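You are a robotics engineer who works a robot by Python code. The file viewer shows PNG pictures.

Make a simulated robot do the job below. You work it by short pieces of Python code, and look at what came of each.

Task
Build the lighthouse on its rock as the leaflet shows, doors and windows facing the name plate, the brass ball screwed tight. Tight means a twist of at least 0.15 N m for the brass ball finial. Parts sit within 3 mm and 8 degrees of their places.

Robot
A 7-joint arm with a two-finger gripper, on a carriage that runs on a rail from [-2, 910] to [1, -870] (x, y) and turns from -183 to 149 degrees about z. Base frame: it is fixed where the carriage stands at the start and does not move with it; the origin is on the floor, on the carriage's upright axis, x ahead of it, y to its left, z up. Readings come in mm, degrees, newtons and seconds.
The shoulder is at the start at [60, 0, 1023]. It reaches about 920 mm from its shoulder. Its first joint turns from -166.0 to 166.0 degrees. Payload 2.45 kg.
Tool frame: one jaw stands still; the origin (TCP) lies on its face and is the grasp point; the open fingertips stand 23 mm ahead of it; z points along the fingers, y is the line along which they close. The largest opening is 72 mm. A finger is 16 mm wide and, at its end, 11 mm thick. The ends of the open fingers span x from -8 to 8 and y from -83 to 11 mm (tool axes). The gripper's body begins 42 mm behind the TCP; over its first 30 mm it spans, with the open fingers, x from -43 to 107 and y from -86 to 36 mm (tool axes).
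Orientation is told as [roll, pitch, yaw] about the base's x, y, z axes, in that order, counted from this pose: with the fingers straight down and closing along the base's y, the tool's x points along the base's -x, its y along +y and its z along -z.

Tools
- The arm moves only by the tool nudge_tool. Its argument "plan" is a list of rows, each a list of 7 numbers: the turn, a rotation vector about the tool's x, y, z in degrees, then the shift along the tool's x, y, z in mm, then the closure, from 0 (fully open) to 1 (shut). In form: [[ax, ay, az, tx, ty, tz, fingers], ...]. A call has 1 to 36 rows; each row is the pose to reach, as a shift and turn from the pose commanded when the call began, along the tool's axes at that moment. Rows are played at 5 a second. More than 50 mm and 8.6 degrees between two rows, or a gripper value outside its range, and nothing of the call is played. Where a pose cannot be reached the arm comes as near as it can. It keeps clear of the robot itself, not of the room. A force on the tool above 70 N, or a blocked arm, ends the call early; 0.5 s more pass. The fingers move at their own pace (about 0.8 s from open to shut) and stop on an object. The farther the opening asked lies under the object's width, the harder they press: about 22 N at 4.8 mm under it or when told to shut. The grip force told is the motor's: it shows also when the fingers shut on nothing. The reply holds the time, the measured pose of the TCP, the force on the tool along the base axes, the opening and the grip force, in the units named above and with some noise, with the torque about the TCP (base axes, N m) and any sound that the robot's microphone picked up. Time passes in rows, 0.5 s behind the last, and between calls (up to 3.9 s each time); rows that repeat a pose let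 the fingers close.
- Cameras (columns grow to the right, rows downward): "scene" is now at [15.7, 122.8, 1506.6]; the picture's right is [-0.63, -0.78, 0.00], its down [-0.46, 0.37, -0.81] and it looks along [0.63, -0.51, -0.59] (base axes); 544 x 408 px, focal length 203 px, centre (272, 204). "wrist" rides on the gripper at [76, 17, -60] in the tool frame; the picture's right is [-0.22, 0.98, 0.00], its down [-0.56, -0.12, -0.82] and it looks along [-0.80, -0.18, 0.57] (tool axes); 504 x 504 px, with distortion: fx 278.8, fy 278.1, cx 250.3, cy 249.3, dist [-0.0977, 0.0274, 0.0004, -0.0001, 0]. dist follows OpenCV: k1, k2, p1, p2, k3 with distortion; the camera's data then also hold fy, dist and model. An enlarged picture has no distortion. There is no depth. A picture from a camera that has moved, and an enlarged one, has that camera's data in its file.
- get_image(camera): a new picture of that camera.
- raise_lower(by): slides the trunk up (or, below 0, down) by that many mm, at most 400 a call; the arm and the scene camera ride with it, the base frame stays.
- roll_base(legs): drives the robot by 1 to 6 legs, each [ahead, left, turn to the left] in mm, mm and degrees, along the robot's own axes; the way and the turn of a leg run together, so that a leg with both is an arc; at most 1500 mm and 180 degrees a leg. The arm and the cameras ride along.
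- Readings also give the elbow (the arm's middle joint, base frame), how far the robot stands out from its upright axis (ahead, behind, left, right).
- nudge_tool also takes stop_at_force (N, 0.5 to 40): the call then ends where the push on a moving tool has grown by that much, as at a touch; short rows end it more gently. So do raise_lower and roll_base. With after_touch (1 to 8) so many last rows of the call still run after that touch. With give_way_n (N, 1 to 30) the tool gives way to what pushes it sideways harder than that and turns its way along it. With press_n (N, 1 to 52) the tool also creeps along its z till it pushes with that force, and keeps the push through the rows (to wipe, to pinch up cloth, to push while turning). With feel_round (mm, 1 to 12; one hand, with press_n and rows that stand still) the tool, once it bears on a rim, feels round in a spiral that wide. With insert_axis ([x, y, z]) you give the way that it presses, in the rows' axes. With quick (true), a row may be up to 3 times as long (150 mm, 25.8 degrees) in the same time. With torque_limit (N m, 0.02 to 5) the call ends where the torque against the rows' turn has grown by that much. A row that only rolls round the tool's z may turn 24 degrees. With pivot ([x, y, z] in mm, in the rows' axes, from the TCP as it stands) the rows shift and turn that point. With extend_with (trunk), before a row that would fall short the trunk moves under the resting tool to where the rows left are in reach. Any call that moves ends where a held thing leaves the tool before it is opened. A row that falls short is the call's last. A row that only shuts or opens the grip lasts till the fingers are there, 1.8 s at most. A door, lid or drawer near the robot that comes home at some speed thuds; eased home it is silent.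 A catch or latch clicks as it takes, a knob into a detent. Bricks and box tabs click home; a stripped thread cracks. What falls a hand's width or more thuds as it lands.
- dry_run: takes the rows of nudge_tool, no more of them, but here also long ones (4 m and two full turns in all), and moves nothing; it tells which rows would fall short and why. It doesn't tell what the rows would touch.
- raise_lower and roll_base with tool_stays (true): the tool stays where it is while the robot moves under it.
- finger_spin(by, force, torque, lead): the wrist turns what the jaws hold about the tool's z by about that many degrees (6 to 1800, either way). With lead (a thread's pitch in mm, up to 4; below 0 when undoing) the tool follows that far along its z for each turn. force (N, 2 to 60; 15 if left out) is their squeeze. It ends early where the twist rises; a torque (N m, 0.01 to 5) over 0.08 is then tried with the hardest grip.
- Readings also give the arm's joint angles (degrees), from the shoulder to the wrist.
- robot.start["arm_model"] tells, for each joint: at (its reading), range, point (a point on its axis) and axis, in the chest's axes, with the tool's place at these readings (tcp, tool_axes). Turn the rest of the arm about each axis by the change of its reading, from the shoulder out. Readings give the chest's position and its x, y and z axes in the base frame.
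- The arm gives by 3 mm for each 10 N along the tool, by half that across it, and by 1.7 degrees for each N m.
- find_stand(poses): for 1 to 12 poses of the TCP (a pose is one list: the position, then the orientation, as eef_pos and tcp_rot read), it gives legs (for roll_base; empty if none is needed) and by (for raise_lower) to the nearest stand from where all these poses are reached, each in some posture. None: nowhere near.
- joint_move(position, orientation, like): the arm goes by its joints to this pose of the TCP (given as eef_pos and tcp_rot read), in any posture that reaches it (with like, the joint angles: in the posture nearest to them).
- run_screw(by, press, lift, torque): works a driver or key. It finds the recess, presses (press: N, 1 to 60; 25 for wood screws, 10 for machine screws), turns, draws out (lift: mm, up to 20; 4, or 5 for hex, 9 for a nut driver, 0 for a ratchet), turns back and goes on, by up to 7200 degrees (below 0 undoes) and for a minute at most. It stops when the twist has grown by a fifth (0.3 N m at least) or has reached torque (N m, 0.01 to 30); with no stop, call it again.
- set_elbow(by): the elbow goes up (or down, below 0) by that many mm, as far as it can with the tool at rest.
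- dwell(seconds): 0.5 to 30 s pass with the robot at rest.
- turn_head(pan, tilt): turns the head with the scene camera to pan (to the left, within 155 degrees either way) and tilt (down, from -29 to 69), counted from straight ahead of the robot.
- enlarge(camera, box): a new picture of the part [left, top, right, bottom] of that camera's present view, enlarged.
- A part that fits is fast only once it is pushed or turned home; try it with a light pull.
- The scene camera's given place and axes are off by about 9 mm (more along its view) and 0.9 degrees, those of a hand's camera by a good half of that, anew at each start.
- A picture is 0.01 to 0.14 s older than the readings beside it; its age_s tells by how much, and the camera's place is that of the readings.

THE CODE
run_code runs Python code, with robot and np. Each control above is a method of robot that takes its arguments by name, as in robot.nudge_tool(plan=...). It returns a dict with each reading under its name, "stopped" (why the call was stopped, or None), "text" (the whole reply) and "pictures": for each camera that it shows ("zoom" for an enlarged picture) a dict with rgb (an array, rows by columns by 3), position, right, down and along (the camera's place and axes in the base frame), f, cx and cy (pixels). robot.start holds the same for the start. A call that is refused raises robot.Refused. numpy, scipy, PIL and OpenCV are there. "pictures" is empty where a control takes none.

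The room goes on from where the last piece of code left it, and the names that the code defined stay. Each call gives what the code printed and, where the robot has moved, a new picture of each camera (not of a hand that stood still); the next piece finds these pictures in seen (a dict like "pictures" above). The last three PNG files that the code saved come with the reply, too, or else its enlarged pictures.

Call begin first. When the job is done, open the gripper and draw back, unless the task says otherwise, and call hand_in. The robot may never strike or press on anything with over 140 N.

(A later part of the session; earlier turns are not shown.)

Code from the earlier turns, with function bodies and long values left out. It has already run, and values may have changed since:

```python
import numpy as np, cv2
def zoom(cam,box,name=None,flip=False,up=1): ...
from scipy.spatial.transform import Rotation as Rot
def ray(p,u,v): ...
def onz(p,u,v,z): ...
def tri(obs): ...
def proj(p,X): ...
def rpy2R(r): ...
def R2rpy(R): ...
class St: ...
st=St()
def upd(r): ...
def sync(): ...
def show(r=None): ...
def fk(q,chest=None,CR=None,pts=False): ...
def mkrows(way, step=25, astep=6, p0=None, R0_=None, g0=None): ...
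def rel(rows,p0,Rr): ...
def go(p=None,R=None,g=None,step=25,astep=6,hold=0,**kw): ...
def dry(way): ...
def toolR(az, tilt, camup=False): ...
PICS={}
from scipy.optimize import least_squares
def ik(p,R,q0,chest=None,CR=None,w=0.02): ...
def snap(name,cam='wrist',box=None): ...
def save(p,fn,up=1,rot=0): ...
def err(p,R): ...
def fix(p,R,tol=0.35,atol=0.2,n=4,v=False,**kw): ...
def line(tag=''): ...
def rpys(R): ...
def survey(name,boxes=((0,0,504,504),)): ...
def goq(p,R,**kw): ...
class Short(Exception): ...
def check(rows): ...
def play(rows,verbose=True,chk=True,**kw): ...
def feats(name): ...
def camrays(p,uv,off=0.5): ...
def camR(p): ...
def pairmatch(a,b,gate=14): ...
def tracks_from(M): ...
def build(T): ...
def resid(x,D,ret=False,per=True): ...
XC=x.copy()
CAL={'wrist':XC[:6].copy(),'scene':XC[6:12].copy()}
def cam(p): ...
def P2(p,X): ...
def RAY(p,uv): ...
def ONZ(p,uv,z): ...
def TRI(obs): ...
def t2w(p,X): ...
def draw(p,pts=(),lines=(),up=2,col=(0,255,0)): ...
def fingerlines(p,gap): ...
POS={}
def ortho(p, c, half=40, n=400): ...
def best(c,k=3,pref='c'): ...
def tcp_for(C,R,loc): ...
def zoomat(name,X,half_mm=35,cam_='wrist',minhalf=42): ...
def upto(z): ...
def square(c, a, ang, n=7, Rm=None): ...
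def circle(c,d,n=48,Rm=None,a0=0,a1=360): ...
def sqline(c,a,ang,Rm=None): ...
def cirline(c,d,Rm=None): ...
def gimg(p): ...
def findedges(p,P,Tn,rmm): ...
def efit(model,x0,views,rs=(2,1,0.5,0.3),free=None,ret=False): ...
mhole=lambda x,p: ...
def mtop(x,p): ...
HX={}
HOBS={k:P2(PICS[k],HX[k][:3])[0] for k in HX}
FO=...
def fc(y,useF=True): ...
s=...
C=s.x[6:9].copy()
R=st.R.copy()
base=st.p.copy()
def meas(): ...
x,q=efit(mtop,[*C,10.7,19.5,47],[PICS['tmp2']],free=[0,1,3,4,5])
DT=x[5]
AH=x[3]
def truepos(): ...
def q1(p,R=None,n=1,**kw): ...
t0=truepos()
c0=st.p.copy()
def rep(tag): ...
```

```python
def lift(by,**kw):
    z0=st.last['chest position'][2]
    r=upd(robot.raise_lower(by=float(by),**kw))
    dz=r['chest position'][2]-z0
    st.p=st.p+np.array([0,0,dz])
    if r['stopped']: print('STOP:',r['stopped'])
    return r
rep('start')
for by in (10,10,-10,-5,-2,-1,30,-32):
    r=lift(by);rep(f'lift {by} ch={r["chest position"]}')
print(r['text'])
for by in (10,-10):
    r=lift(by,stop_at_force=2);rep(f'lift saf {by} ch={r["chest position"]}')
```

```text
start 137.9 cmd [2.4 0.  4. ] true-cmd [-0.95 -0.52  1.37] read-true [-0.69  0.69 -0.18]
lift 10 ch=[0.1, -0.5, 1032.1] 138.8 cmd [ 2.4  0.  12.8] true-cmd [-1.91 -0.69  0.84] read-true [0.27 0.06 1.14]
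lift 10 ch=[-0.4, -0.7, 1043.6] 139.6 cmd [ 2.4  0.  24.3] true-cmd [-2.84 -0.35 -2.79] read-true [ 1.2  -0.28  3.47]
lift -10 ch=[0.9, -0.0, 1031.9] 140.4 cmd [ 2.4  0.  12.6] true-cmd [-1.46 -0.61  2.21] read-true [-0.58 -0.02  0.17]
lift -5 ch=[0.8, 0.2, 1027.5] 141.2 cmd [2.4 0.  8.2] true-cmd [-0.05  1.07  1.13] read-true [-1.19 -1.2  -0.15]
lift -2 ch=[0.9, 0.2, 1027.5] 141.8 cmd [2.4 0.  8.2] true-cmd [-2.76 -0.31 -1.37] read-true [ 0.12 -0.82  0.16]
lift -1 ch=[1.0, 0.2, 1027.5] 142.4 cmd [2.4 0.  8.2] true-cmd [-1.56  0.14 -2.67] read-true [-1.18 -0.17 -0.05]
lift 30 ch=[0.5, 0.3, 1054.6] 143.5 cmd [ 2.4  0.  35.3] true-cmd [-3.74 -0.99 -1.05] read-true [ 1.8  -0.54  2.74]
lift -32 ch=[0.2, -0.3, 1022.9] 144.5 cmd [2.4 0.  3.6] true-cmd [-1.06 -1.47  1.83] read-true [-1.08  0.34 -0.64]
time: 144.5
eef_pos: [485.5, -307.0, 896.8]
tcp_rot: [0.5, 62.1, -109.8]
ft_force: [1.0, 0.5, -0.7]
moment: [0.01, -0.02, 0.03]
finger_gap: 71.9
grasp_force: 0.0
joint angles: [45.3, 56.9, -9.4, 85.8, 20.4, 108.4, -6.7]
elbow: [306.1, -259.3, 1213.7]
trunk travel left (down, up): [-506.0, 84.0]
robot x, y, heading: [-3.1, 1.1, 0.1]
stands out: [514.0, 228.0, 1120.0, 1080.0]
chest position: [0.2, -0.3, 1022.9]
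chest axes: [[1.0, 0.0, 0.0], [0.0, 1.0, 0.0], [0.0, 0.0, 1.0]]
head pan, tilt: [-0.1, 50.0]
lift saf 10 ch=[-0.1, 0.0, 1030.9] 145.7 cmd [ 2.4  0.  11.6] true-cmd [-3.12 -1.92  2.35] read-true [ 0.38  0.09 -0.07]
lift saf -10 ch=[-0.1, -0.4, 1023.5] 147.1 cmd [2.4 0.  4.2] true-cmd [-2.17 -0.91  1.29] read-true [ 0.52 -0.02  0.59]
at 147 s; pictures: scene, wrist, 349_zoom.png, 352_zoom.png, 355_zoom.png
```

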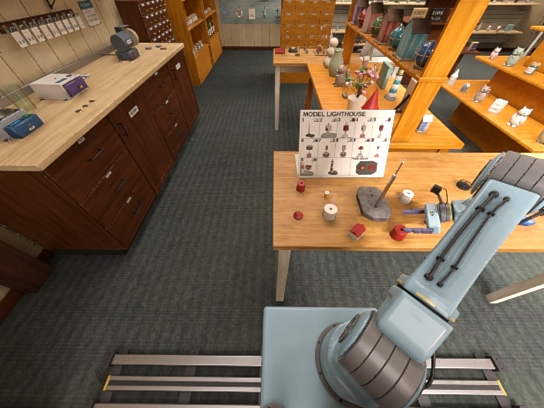

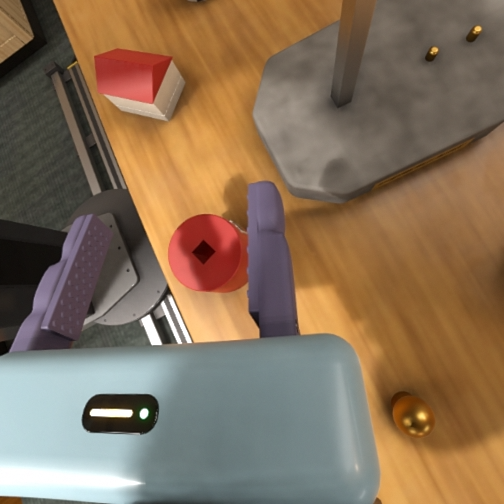

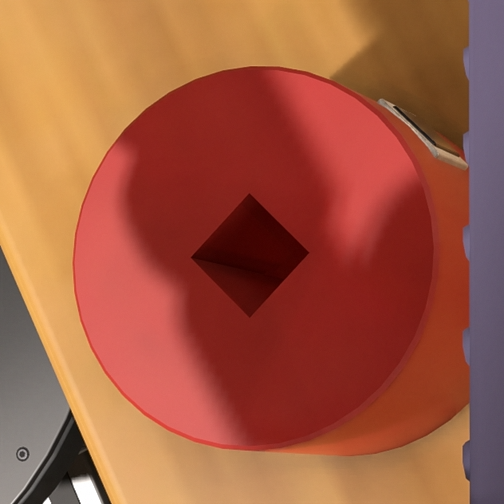

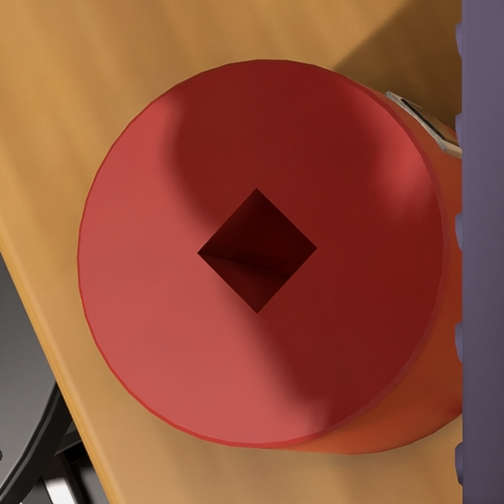

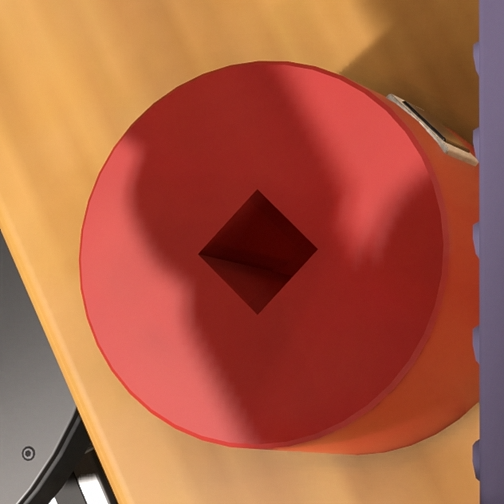

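```python
st.n=1
_sync0=sync
def sync():
    st.p=st.mp.copy(); st.R=st.mR.copy(); st.n=1
SKIP=('time:','eef_pos','tcp_rot','ft_force','moment','finger_gap','grasp_force','joint angles','elbow','trunk travel','robot x','stands out','chest','head pan','joints allow')
def extra(r): return ' | '.join(l for l in r['text'].split('\n') if not l.startswith(SKIP))
def play(rows,verbose=True,chk=True,free=True,**kw):
    if chk and (np.linalg.norm(rows[-1][0]-st.p)>15 or len(rows)>8):
        t=check(rows)
        if not t.startswith('every row is in reach'): raise Short(t)
    for i in range(0,len(rows),36):
        ch=rows[i:i+36];moved=np.linalg.norm(ch[-1][0]-st.p)>1.2
        rot=np.degrees(Rot.from_matrix(ch[-1][1]@st.R.T).magnitude())>1
        r=upd(robot.nudge_tool(plan=rel(ch,st.p,st.R),**kw))
        st.grip=ch[-1][2]
        ex=extra(r)
        if ex and (verbose or not ex.startswith('mean force') or '|' in ex): print('TEXT:',ex[:700])
        if r['stopped'] or any(k in kw for k in('press_n','give_way_n')):
            sync()
            if r['stopped']: break
        else:
            st.p,st.R=ch[-1][0].copy(),ch[-1][1].copy()
            d=st.mp-st.p
            if np.linalg.norm(d)>8 or 'out of reach' in ex:
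                sync(); show(); raise Short('off by %s'%d)
            if moved and free:
                st.n+=1; st.p=st.p+d*max(0.12,1/st.n)
            if rot and free:
                st.R=Rot.from_rotvec(Rot.from_matrix(st.mR@st.R.T).as_rotvec()*0.4).as_matrix()@st.R
    if verbose: show()
    return r
sync()
RODT=POS['rod'].copy()
goq([480,-320,1110],toolR(60,48,True)); show()
for i,(az,tl,off) in enumerate([(50,48,[-25,-30,15]),(50,48,[-35,-40,-30]),(80,48,[-10,-50,-30]),(80,30,[-5,-20,40]),(35,30,[-10,-10,40])]):
    R=toolR(az,tl,True)
    goq(tcp_for(RODT+off,R,[0,-36,10]),R); show(); snap(f'e{i}'); zoomat(f'e{i}_0',RODT,12);zoomat(f'e{i}_1',RODT-[0,0,66],15)
ims=[cv2.resize(PICS[f'e{i}_{j}']['rgb'],(336,336)) for j in (0,1) for i in range(5)]
save(np.vstack([np.hstack(ims[:5]),np.hstack(ims[5:])]),'a.png')
```

```text
t 149.2 pos [479.9, -320.4, 1111.4] rot [0.1, 47.7, -119.9] F [-0.3, 0.0, 1.1] M [0.01, -0.03, -0.01] gap 71.9 gf 0.1 stopped None
   q [39.5, 34.1, -18.4, 83.1, 14.1, 113.2, 14.4] elbow [251.1, -173.7, 1339.0]
t 150.7 pos [571.7, -295.1, 1086.5] rot [-0.3, 47.8, -130.0] F [1.1, -0.3, -0.7] M [0.05, 0.01, -0.03] gap 71.9 gf 0.1 stopped None
   q [29.5, 39.2, -23.2, 79.5, 30.9, 100.6, 30.4] elbow [300.1, -153.0, 1312.3]
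t 151.5 pos [562.5, -305.4, 1043.3] rot [0.4, 48.2, -129.6] F [-0.1, 0.0, -0.1] M [0.03, -0.01, 0.02] gap 71.9 gf 0.0 stopped None
   q [31.3, 41.8, -22.3, 83.1, 33.7, 97.2, 25.6] elbow [304.9, -168.9, 1300.5]
t 153.1 pos [597.2, -298.7, 1042.6] rot [0.0, 48.2, -100.1] F [-0.3, -0.3, -0.4] M [0.01, -0.01, -0.01] gap 71.9 gf 0.0 stopped None
   q [36.7, 54.4, -8.3, 54.0, 2.1, 125.6, 9.5] elbow [341.1, -217.1, 1227.5]
t 154.4 pos [602.5, -268.2, 1113.4] rot [0.0, 29.9, -100.2] F [0.4, 0.2, 0.2] M [-0.01, 0.01, -0.01] gap 71.9 gf 0.1 stopped None
   q [27.4, 44.8, -15.3, 55.4, -3.7, 118.9, 19.2] elbow [329.7, -156.2, 1287.1]
t 156.5 pos [580.5, -277.1, 1114.9] rot [0.1, 30.1, -144.8] F [-0.2, -0.3, 0.3] M [-0.01, -0.02, -0.01] gap 71.9 gf 0.1 stopped None
   q [15.4, 34.0, -34.5, 80.8, 26.4, 85.7, 58.1] elbow [300.1, -89.7, 1344.2]
at 157 s; pictures: scene, wrist, a.png
```

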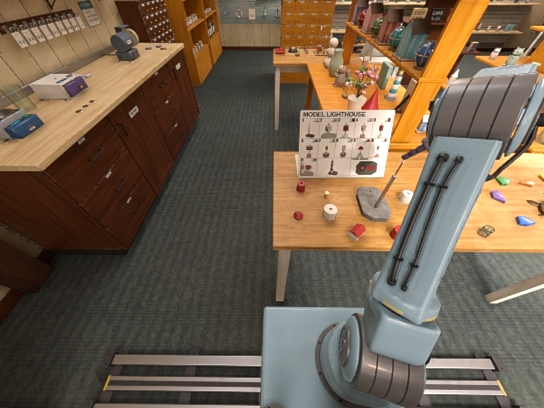

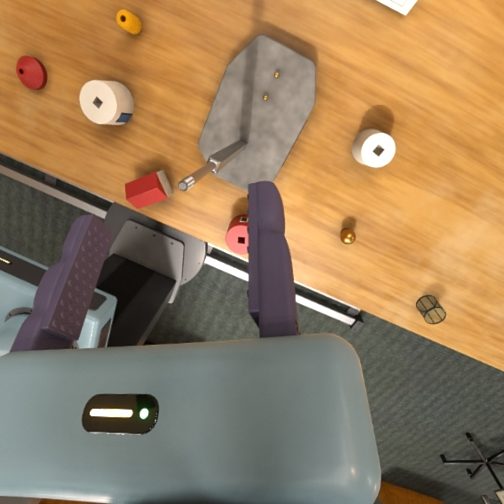

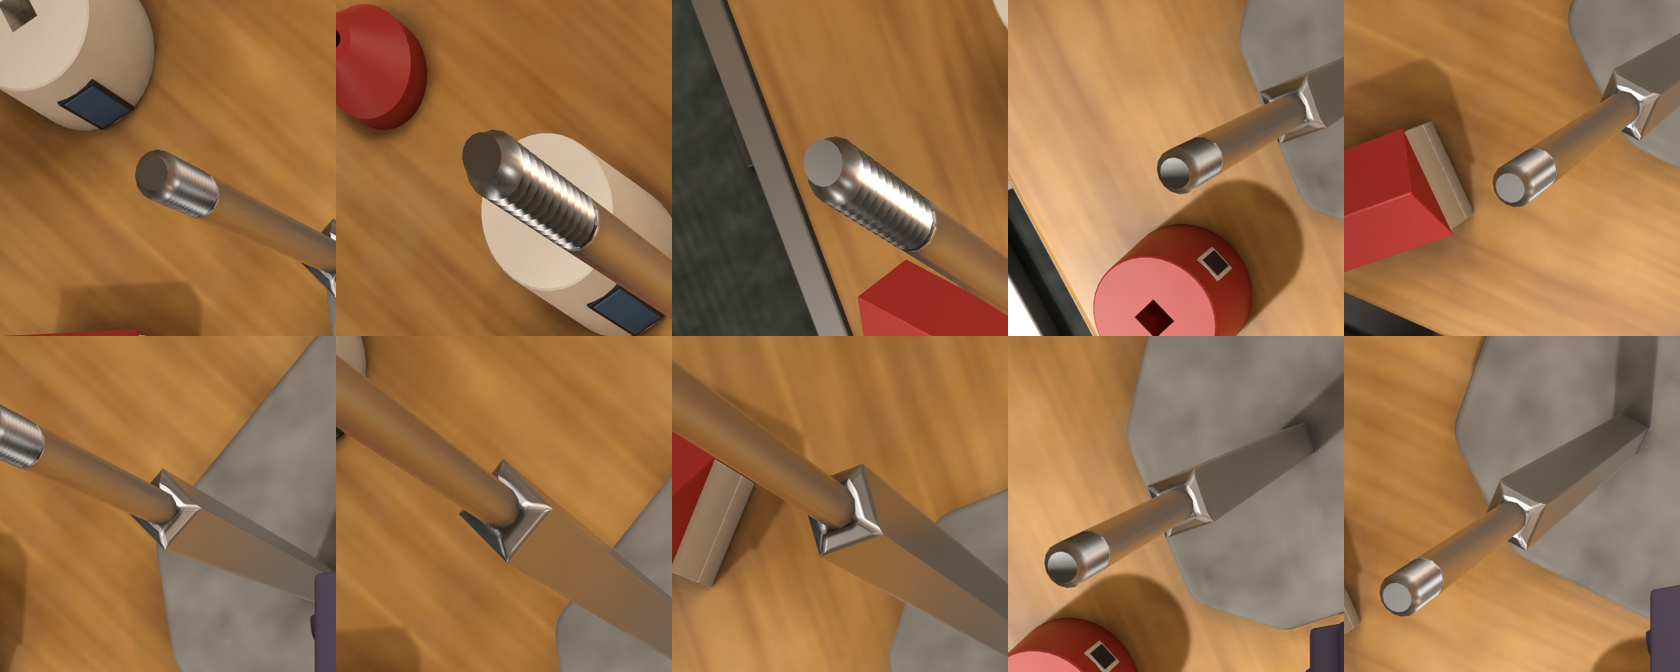

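```python
k=1.5
X,e=TRI([(PICS[f'e{i}_0'],u*k,v*k) for i,(u,v) in enumerate([(151,173),(146,158),(151,162),(167,171),(166,187)])]);print('tip',X,e);RODT=X
cs=[[('e0_1',163,133),('e1_1',166,124),('e2_1',191,128),('e4_1',1503-1344,479-336)],
    [('e0_1',198,173),('e1_1',215,172),('e2_1',210,198),('e3_1',1199-1008,474-336),('e4_1',1547-1344,500-336)],
    [('e0_1',164,214),('e1_1',172,225),('e2_1',150,219),('e3_1',1212-1008,520-336),('e4_1',1526-1344,548-336)]]
for c in cs: print(TRI([(PICS[n],u*k,v*k) for n,u,v in c]))
for n,pts in (('e1_1',[(166,124),(215,172),(172,225),(125,177)]),('e2_1',[(191,128),(210,198),(150,219)])):
    Q=ONZ(PICS[n],np.array(pts)*k,1001.);d=np.diff(Q,axis=0);print(Q,np.linalg.norm(d,axis=1),np.degrees(np.arctan2(d[:,1],d[:,0])))
p=snap('e4_2',box=(190,20,330,190));save(p,'a.png',2)
save(PICS['c2_0'],'b.png',2)
```

```text
tip [ 572.47 -235.45 1069.14] [1.06, 0.43, 0.42, 0.94, 1.06]
(array([ 577.96, -231.86, 1002.64]), [0.92, 0.11, 0.6, 0.56])
(array([ 575.4 , -235.53,  987.96]), [0.41, 2.18, 1.67, 3.88, 3.97])
(array([ 569.29, -239.85,  999.22]), [2.95, 1.44, 1.65, 8.17, 2.36])
[[ 578.03 -230.9  1001.  ]
 [ 577.57 -240.56 1001.  ]
 [ 568.09 -240.1  1001.  ]
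 [ 568.73 -230.54 1001.  ]] [9.67 9.49 9.58] [-92.7  177.18  86.19]
[[ 578.14 -231.33 1001.  ]
 [ 577.41 -240.99 1001.  ]
 [ 568.15 -240.39 1001.  ]] [9.69 9.28] [-94.33 176.28]
at 157 s; pictures: a.png, b.png
```

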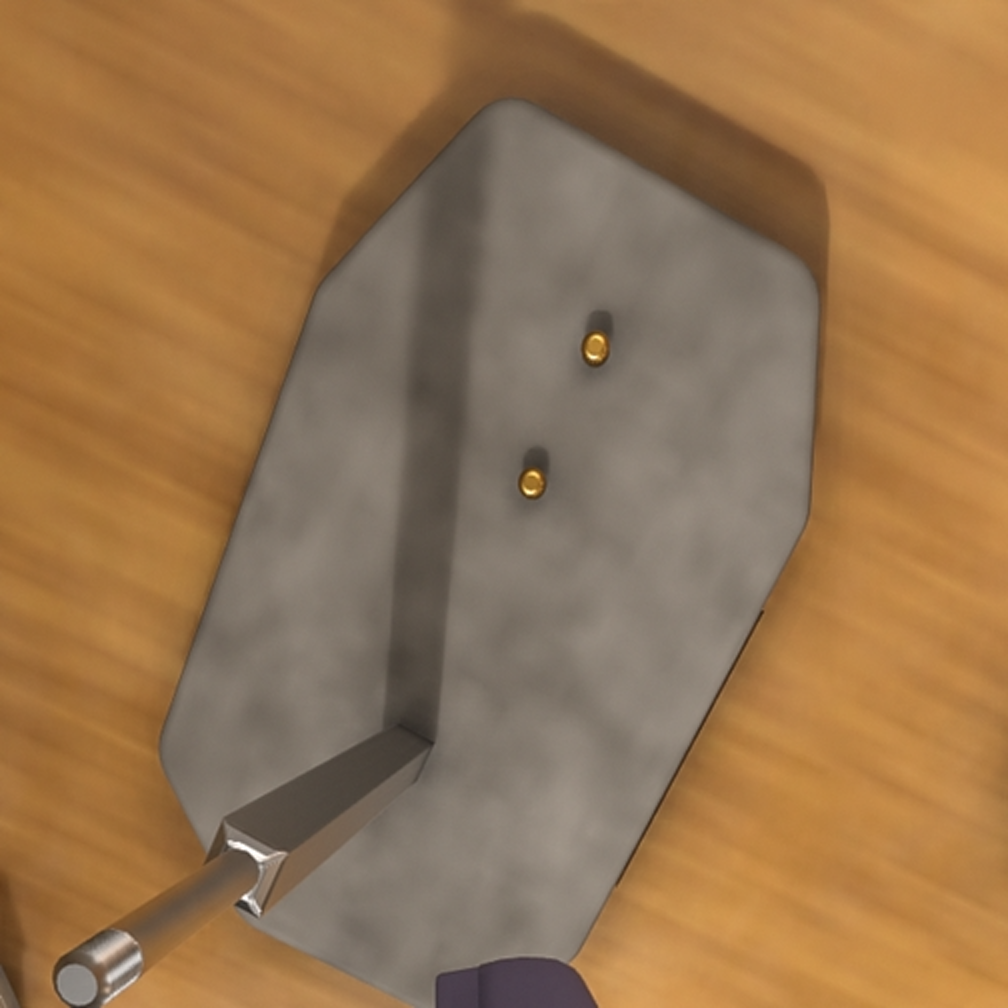

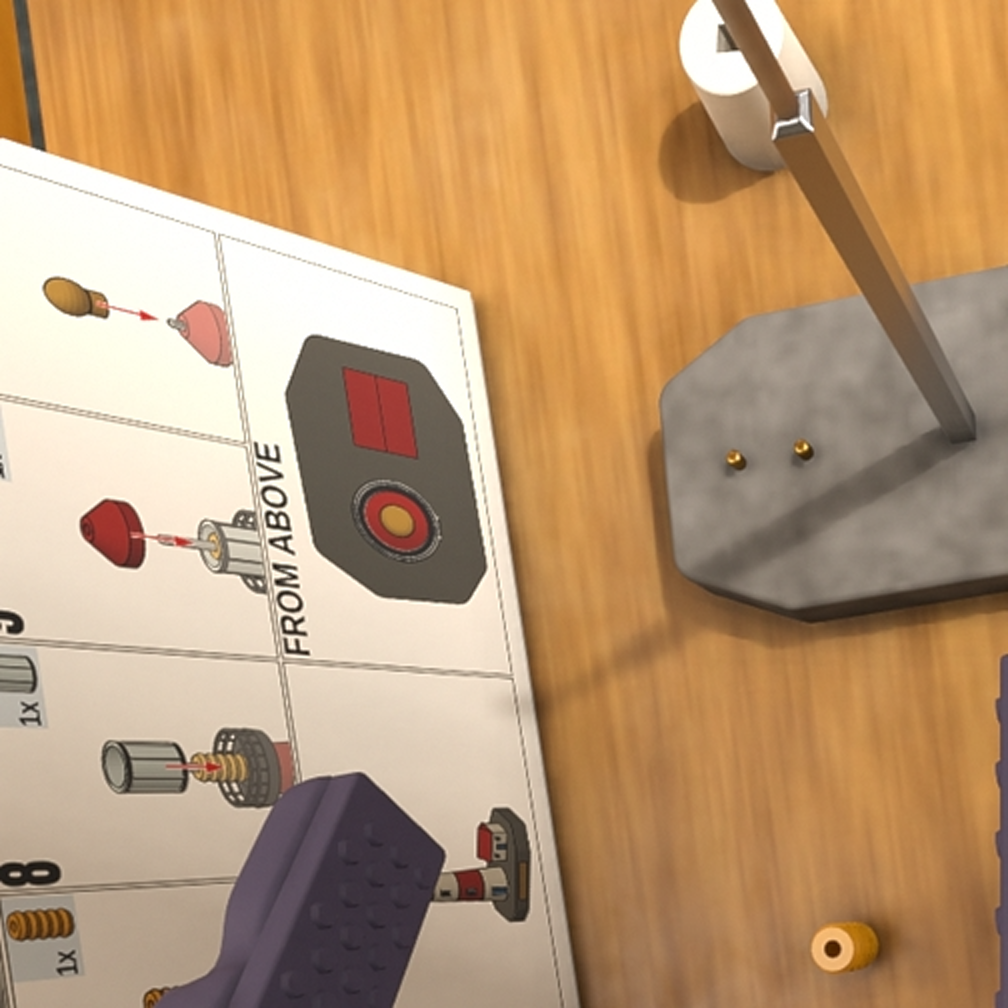

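```python
a=PICS['e4_2'];b=PICS['c2_0'];s=PICS['s3_2']
p1,e=TRI([(a,532/2,482/2),(b,802/2,447/2),(s,122.5,158.5)]);print(p1,e)
p2,e=TRI([(a,596/2,346/2),(b,735/2,458/2),(s,116,138)]);print(p2,e)
for p,u1,u2 in ((a,(532/2,482/2),(596/2,346/2)),(b,(802/2,447/2),(735/2,458/2))):
    q1_=ONZ(p,u1,p1[2]);q2_=ONZ(p,u2,p1[2]);d=q2_-q1_;print(np.linalg.norm(d),np.degrees(np.arctan2(d[1],d[0])))
d=p2-RODT;print(np.degrees(np.arctan2(d[1],d[0])))
print('foot',TRI([(a,398/2,725/2),(b,949/2,442/2)]),TRI([(a,433/2,744/2)]+[(s,143,217)]))
print(ONZ(a,[(398/2,725/2),(433/2,744/2),(416/2,781/2)],822))
for k,a0,dt in (('white1',-18,52),('white2',-6,41.5),('redB',-24,36)):
    for n in best(POS[k],3):
        print(k,n,efit(mhole,[*POS[k][:2],842,10.4,a0],[PICS[n]],free=[0,1,3,4]))
```

```text
[ 635.96 -239.17  829.98] [0.77, 0.45, 1.02]
[ 663.9  -241.08  829.83] [0.53, 0.14, 0.65]
28.192741903755127 -3.6777110189122744
27.72612483906734 -3.1124604341675006
-3.525849555505745
foot (array([ 578.15, -231.06,  827.43]), [1.07, 1.07]) (array([ 574.67, -241.28,  817.18]), [1.45, 1.45])
[[ 576.57 -231.03  822.  ]
 [ 576.12 -240.48  822.  ]
 [ 566.65 -240.02  822.  ]]
white1 c5_1 (array([547.02, -42.12, 842.  ,  10.29, -21.39]), (0.02, 1.0, 28))
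white1 c4_1 (array([549.04, -42.87, 842.  ,  10.35, -21.66]), (0.0, 1.0, 28))
white1 c3_1 (array([548.17, -42.16, 842.  ,  10.34, -21.37]), (0.0, 1.0, 28))
white2 c9_1 (array([ 638.12, -392.88,  842.  ,   10.34,   -9.69]), (0.03, 1.0, 28))
white2 c4_0 (array([ 639.88, -394.08,  842.  ,   10.41,   -9.83]), (0.04, 1.0, 28))
white2 c8_1 (array([ 639.37, -392.13,  842.  ,   10.28,   -9.85]), (0.01, 1.0, 28))
redB c1_0 (array([697.75,  64.37, 842.  ,  10.18, -24.15]), (0.02, 1.0, 28))
redB c3_0 (array([697.44,  63.44, 842.  ,   9.92, -24.26]), (0.0, 1.0, 28))
numpy/_core/fromnumeric.py:3860: RuntimeWarning: Mean of empty slice.
  return _methods._mean(a, axis=axis, dtype=dtype,
numpy/_core/_methods.py:144: RuntimeWarning: invalid value encountered in scalar divide
  ret = ret.dtype.type(ret / rcount)
redB c0_1 (array([696.  ,  64.06, 842.  ,  10.4 , -24.  ]), (nan, nan, 0))
at 157 s; pictures: none, as the robot has not moved
```

```python
TZ=798.0; TILT=48; FACE=-93.4
RODT=np.array([572.5,-235.5,1069.1])
goq([520,-150,1125],toolR(30,TILT,True))
R=toolR(30,TILT,True);C=np.array([548.1,-42.4,842.])
goq(tcp_for(C+[0,0,250],R,[0,-36,10]),R)
goq(tcp_for(C+[0,0,45],R,[0,-38,10]),R);show()
p=zoomat('w1a',C,36)
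x,q=efit(mtop,[*C,10.65,-21.5,52],[p],free=[0,1,3,4,5]);print(x,q)
save(draw(p,lines=[sqline(x[:3],x[3],x[4]),cirline(x[:3],x[5]),cirline([x[0],x[1],TZ],57.5)]),'a.png')
```

```text
t 162.0 pos [561.5, -79.0, 895.5] rot [0.1, 47.9, -150.0] F [0.8, 0.2, 0.2] M [-0.01, 0.0, 0.02] gap 71.9 gf 0.0 stopped None
   q [3.1, 40.8, -22.6, 125.0, 97.1, 60.5, 11.8] elbow [354.0, -31.1, 1308.1]
[547.59 -42.02 842.    10.68 -21.68  52.07] (0.48, 0.97, 76)
at 162 s; pictures: scene, wrist, a.png
```

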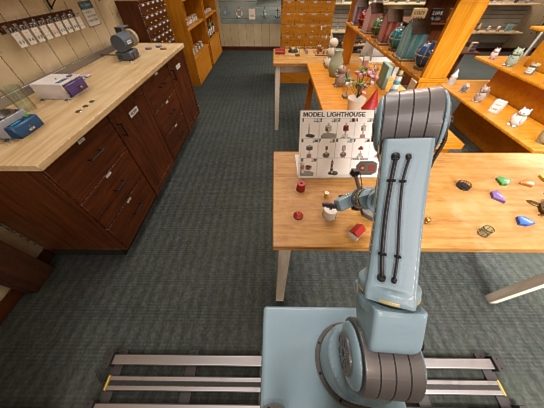

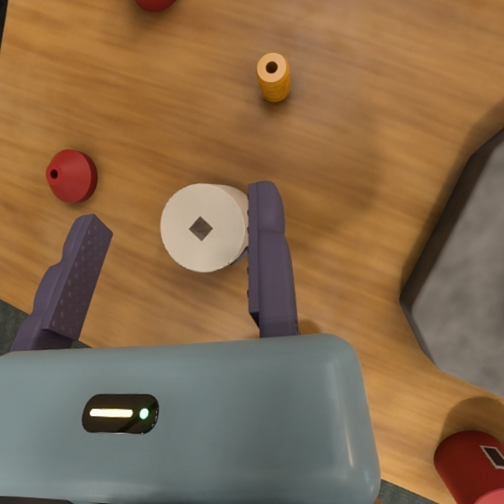

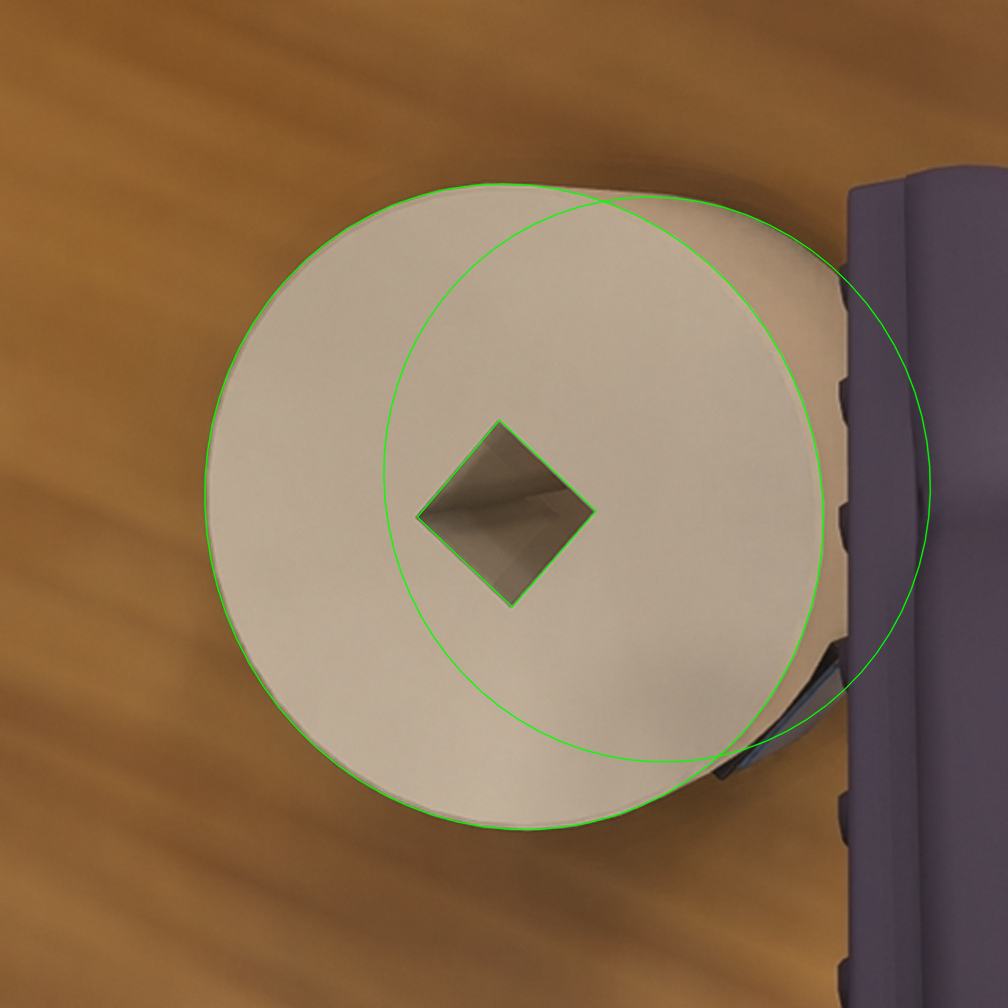

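```python
C=np.array([547.9,-42.2,842.])
def guarded(p,R=None,f=4,step=5,**kw):
    r=go(p,R,step=step,stop_at_force=f,verbose=False,**kw)
    if r['stopped']: print('STOPPED',r['stopped']);show()
    return r
def intool(X,p=None):
    return (np.array(X)-(st.mp if p is None else p['tp']))@(st.mR if p is None else p['tR'])
G=np.array([C[0],C[1],824.])
r=guarded(tcp_for(G,R,[0,-33,10]),R);show()
p=zoomat('w1b',C,36)
x,q=efit(mtop,[*C,10.68,-21.6,52.07],[p],free=[0,1,2,4]);print(x,q,intool([x[0],x[1],x[2]-18]))
save(draw(p,lines=[sqline(x[:3],x[3],x[4]),cirline(x[:3],x[5]),cirline([x[0],x[1],TZ],57.5)]),'a.png')
```

```text
t 165.0 pos [557.7, -73.5, 829.5] rot [0.1, 47.9, -150.0] F [0.1, -0.4, 0.1] M [0.01, -0.02, -0.02] gap 71.9 gf 0.1 stopped None
   q [3.8, 50.1, -20.6, 124.9, 104.0, 65.9, 0.9] elbow [395.8, -33.9, 1260.0]
[546.97 -41.92 840.94  10.68 -21.73  52.07] (0.51, 0.64, 76) [ -0.51 -32.73   9.16]
at 165 s; pictures: scene, wrist, a.png
```

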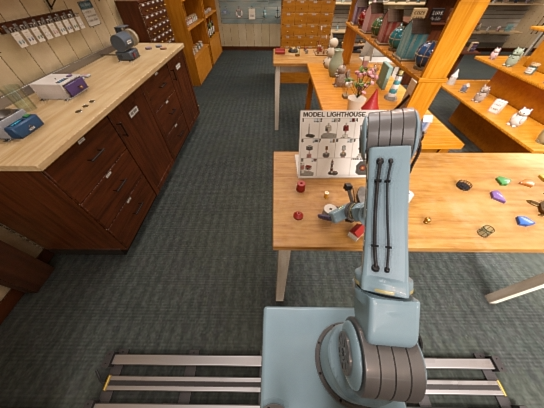

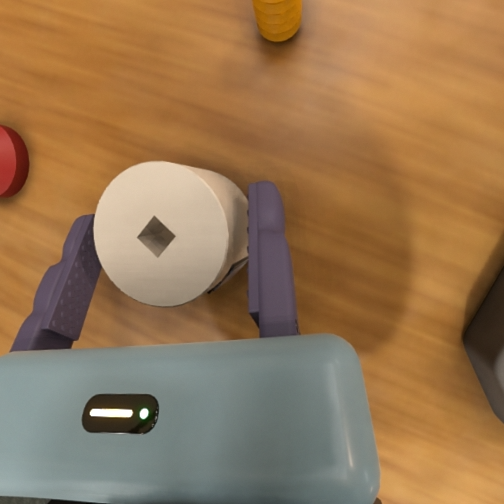

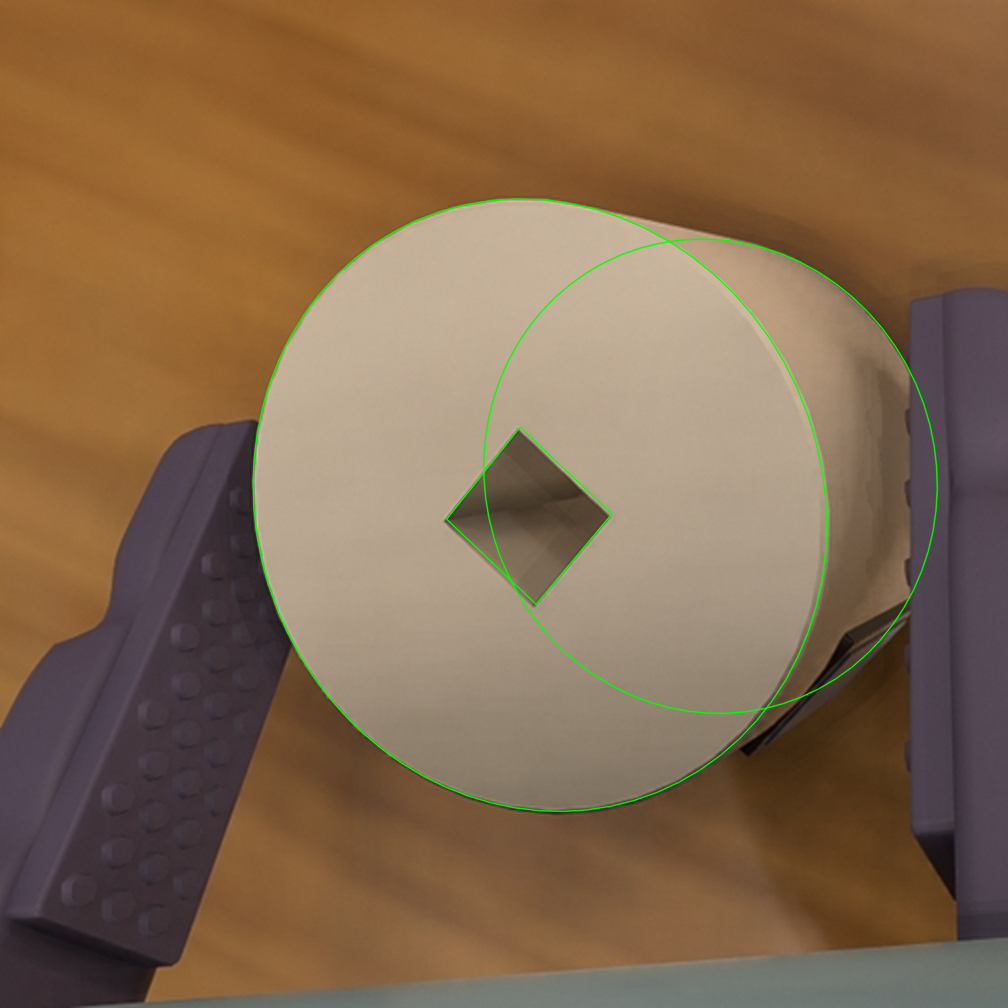

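```python
def grip(g,steps=1,hold=2):
    g0=st.grip
    rows=[(st.p,st.R,g0+(g-g0)*(k+1)/steps) for k in range(steps)]+[(st.p,st.R,g)]*hold
    r=play(rows,verbose=False,chk=False); print('grip',g,'gap',r['finger_gap'],'gf',r['grasp_force'],'F',r['ft_force'],extra(r)); return r
def g_for(gap): return float(np.clip(1-gap/72.,0,1))
def tiltR(x): return Rot.from_rotvec(np.radians([x[4],x[5],0])).as_matrix()
def drum_model(dt,db,h,ah=10.68):
    cache={}
    def m(x,p):
        Rm=tiltR(x);c=np.array(x[:3]);cb=c-Rm[:,2]*h
        a=square(c,ah,x[3],Rm=Rm);b=circle(c-Rm[:,2]*0.3,dt,Rm=Rm);d=circle(cb,db,n=72,Rm=Rm)
        o,Rc=cam(p)
        key=id(p)
        if key not in cache:
            nv=(d[0]-cb)/(db/2)+Rm[:,2]*(db-dt)/2/h
            vis=((o-d[0])*nv).sum(1)>1.0
            uv=P2(p,d[0]); 
            # hidden by the fixed finger: right of its pad edge
            e=P2(p,t2w(p,[[8,-1.2,23],[8,-1.2,-20]]));t=e[1]-e[0];side=(uv[:,0]-e[0,0])*t[1]-(uv[:,1]-e[0,1])*t[0]
            vis&=~((side>0)&(uv[:,1]>e[0,1]-25))
            cache[key]=vis
        vis=cache[key]
        return np.r_[a[0],b[0],d[0][vis]],np.r_[a[1],b[1],d[1][vis]]
    return m
def drumlines(x,dt,db,h,ah=10.68):
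    Rm=tiltR(x);c=np.array(x[:3]);return [sqline(c,ah,x[3],Rm),cirline(c,dt,Rm),cirline(c-Rm[:,2]*h,db,Rm)]
DIM=dict(white1=(52.1,57.5,44))
print('on table',efit(drum_model(*DIM['white1']),[*x[:3],-21.7,0,0],[p]))
guarded(tcp_for(G,R,[0,-29.5,10]),R)
grip(g_for(58),steps=2,hold=1);grip(g_for(48),steps=5,hold=3);grip(1)
a=st.mp.copy();goq(st.p+[0,0,40],R,step=10);show()
r=upd(robot.dwell(seconds=2));print(extra(r))
c0=t2w(dict(tp=st.mp,tR=st.mR),[0,-27.5,9.2])[0]+[0,0,18]
p=zoomat('w1c',c0,38)
x,q=efit(drum_model(*DIM['white1']),[*c0,-21.7,0,0],[p],rs=(3,2,1,.5,.3));print(x,q,intool(x[:3]))
save(draw(p,lines=drumlines(x,*DIM['white1'])),'a.png')
```

```text
on table (array([546.92, -41.97, 841.08, -21.62,   0.71,  -0.11]), (0.3, 0.8, 89))
grip 0.19444444444444442 gap 58.4 gf 0.1 F [0.3, -0.6, -0.5] mean force: [0.2, -0.04, 0.01]
grip 0.33333333333333337 gap 55.3 gf 21.9 F [0.3, -0.2, 0.0] mean force: [-0.15, 0.12, 0.08]
grip 1 gap 55.3 gf 21.2 F [0.0, 0.8, 0.2] mean force: [-0.07, 0.25, -0.02]
t 171.8 pos [556.7, -69.4, 870.7] rot [-0.2, 48.0, -149.9] F [-0.5, -0.2, -0.4] M [-0.03, -0.01, -0.03] gap 0.1 gf 9.4 stopped None
   q [2.9, 44.1, -21.5, 126.0, 100.5, 62.8, 6.6] elbow [366.3, -30.7, 1290.7]
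mean force: [-0.03, -0.25, 0.05]
[548.94 -42.17 880.97 -29.99  -3.91   3.09] (0.45, 0.66, 32) [ 12.39 -27.47  -1.74]
at 174 s; pictures: scene, wrist, a.png
```

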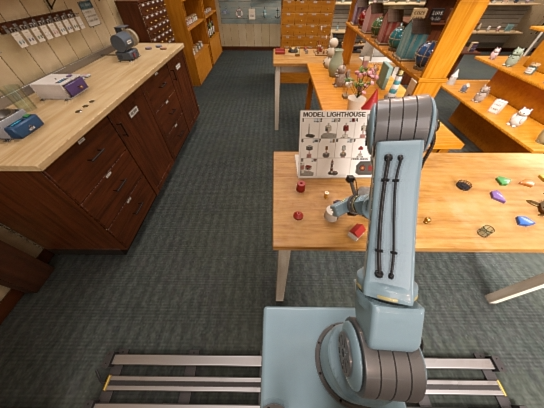

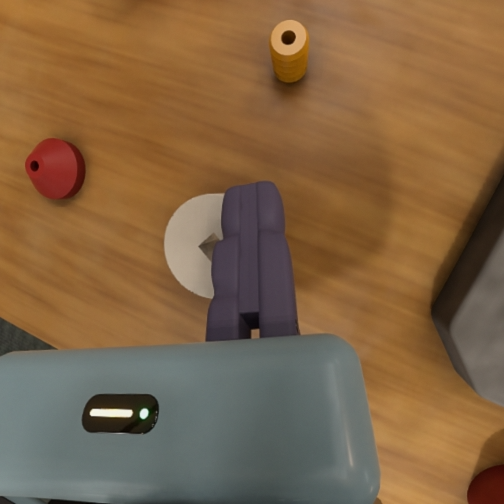

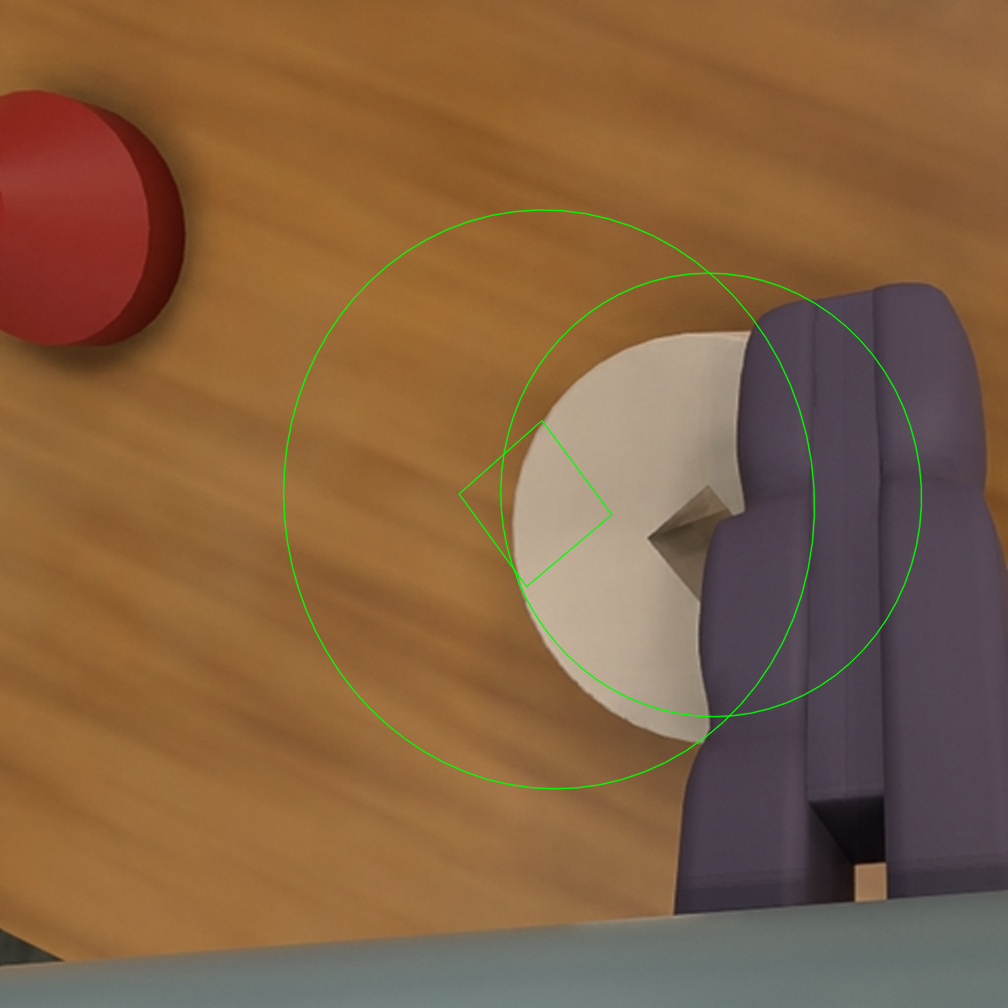

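```python
print(st.last['text'])
grip(0,hold=4)
p=zoomat('w1d',C,38)
x,q=efit(drum_model(*DIM['white1']),[*C,-21.7,0,0],[p],rs=(4,3,2,1,.5,.3));print(x,q,intool(x[:3]))
save(draw(p,lines=drumlines(x,*DIM['white1'])),'a.png')
s_=zoomat('sz',C,60,'scene',minhalf=45);save(s_,'b.png',2)
```

```text
time: 173.8
eef_pos: [556.7, -69.4, 870.5]
tcp_rot: [-0.3, 48.0, -150.0]
ft_force: [0.5, 0.3, -0.7]
mean force: [-0.03, -0.25, 0.05]
moment: [-0.03, 0.01, -0.01]
finger_gap: 0.1
grasp_force: 17.4
joint angles: [2.9, 44.2, -21.5, 126.0, 100.6, 62.8, 6.6]
elbow: [366.3, -30.7, 1290.7]
trunk travel left (down, up): [-506.0, 84.0]
robot x, y, heading: [-3.1, 1.1, 0.1]
stands out: [586.0, 228.0, 1120.0, 1080.0]
chest position: [0.6, -0.2, 1024.1]
chest axes: [[1.0, 0.0, 0.0], [0.0, 1.0, 0.0], [0.0, 0.0, 1.0]]
head pan, tilt: [-0.1, 50.0]
grip 0 gap 72.0 gf 0.2 F [0.4, -0.7, 1.0] mean force: [0.06, 0.13, -0.02]
[543.71 -46.62 843.33 -24.48 -11.65   4.1 ] (0.59, 0.73, 51) [-20.1  -26.13  18.43]
at 176 s; pictures: scene, wrist, a.png, b.png
```

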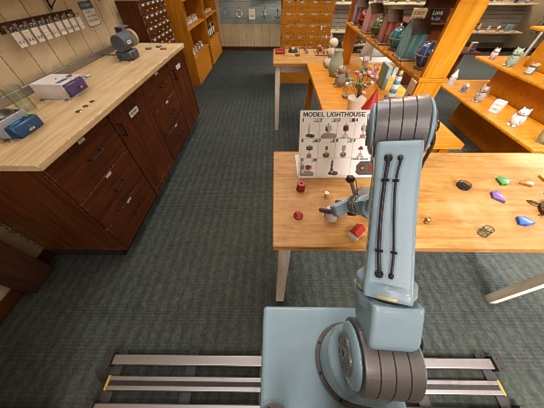

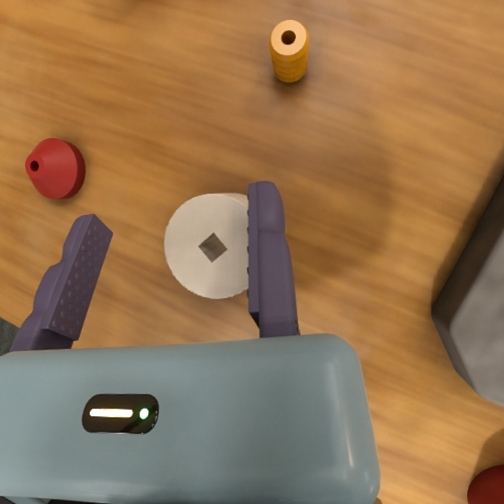

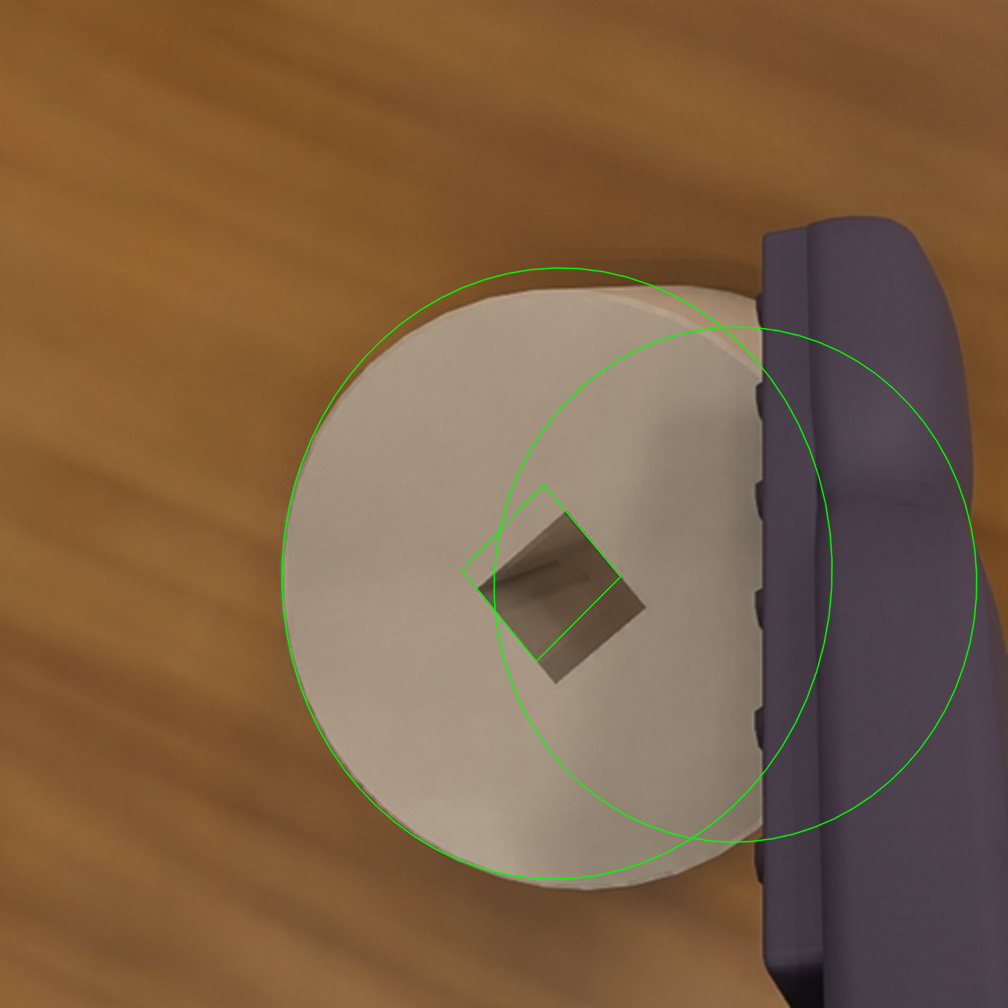

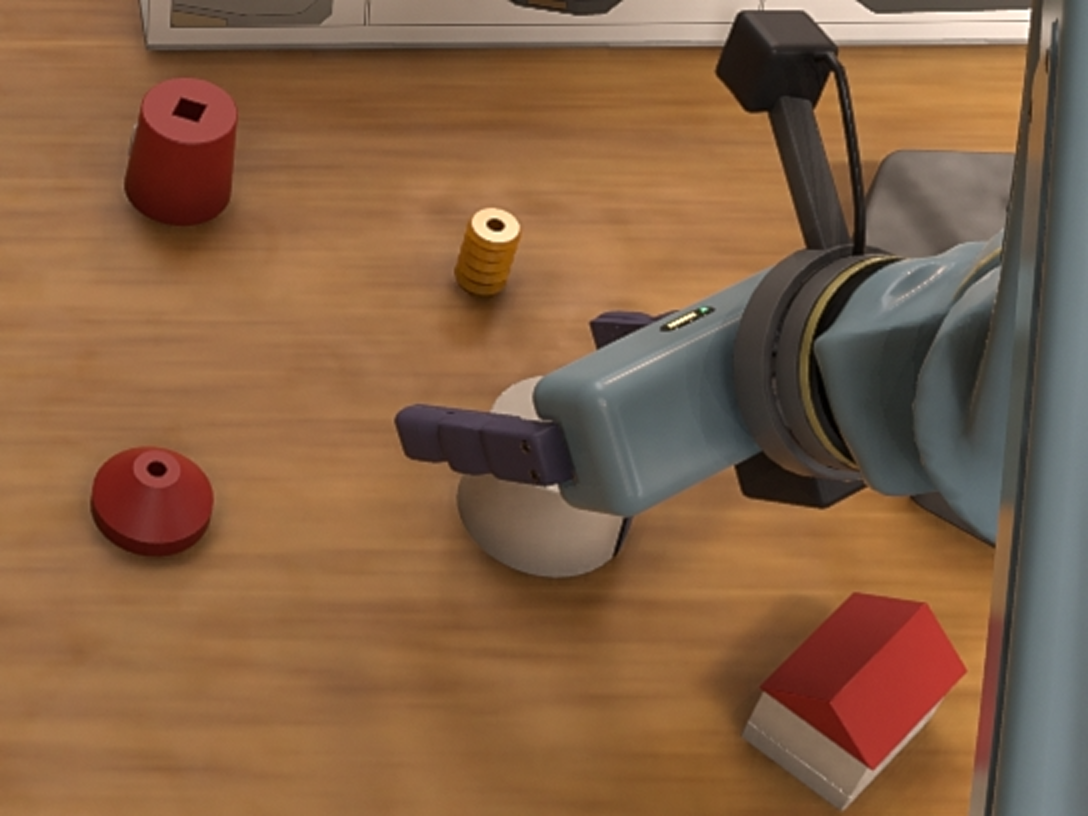

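```python
c0=ONZ(p,(561/2,597/2),842.);print(c0)
def fit_drum(name,c0,a0,nm='tmp3',free=None,fn='a.png',x0=None,rs=(2,1,.5,.3)):
    p=zoomat(nm,c0,DIM[name][0]*0.5+11)
    x,q=efit(drum_model(*DIM[name]),[*c0,a0,0,0] if x0 is None else x0,[p],rs=rs,free=free)
    print(name,x,q,'tool',intool(x[:3]))
    if fn: save(draw(p,lines=drumlines(x,*DIM[name])),fn)
    return x
x=fit_drum('white1',c0,-31,free=[0,1,2,3])
C=np.array([x[0],x[1],842.]);A=x[3]
G=np.array([C[0],C[1],831.])
goq(tcp_for(G+[0,0,35],R,[0,-33,6]),R)
guarded(tcp_for(G,R,[0,-32,6]),R);guarded(tcp_for(G,R,[0,-29.5,6]),R)
x=fit_drum('white1',C,A,free=[0,1,2,3])
grip(g_for(58),steps=2,hold=1);grip(g_for(48),steps=5,hold=3)
x=fit_drum('white1',x[:3],x[3],fn='b.png');show()
```

```text
[542.18 -48.72 842.  ]
white1 [542.18 -48.82 842.22 -28.6    0.     0.  ] (0.24, 0.94, 70) tool [-22.55 -25.    17.36]
white1 [539.8  -47.42 841.53 -28.48   0.     0.  ] (0.34, 0.82, 83) tool [  7.39 -31.54  -2.79]
grip 0.19444444444444442 gap 58.0 gf 0.1 F [0.7, 0.3, -0.2] mean force: [-0.25, -0.14, -0.36]
grip 0.33333333333333337 gap 53.7 gf 21.5 F [-0.5, 0.0, 0.0] mean force: [0.0, 0.2, -0.05]
white1 [539.74 -47.59 840.96 -28.48   0.77  -0.49] (0.42, 0.79, 84) tool [  6.9  -31.21  -2.57]
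t 182.1 pos [553.1, -75.9, 834.0] rot [-0.3, 48.0, -150.0] F [-0.5, 0.0, 0.0] M [0.01, -0.01, 0.01] gap 53.7 gf 21.5 stopped None
   q [4.5, 49.3, -20.6, 125.5, 102.7, 66.2, 0.8] elbow [392.0, -38.8, 1261.2]
at 182 s; pictures: scene, wrist, a.png, b.png
```

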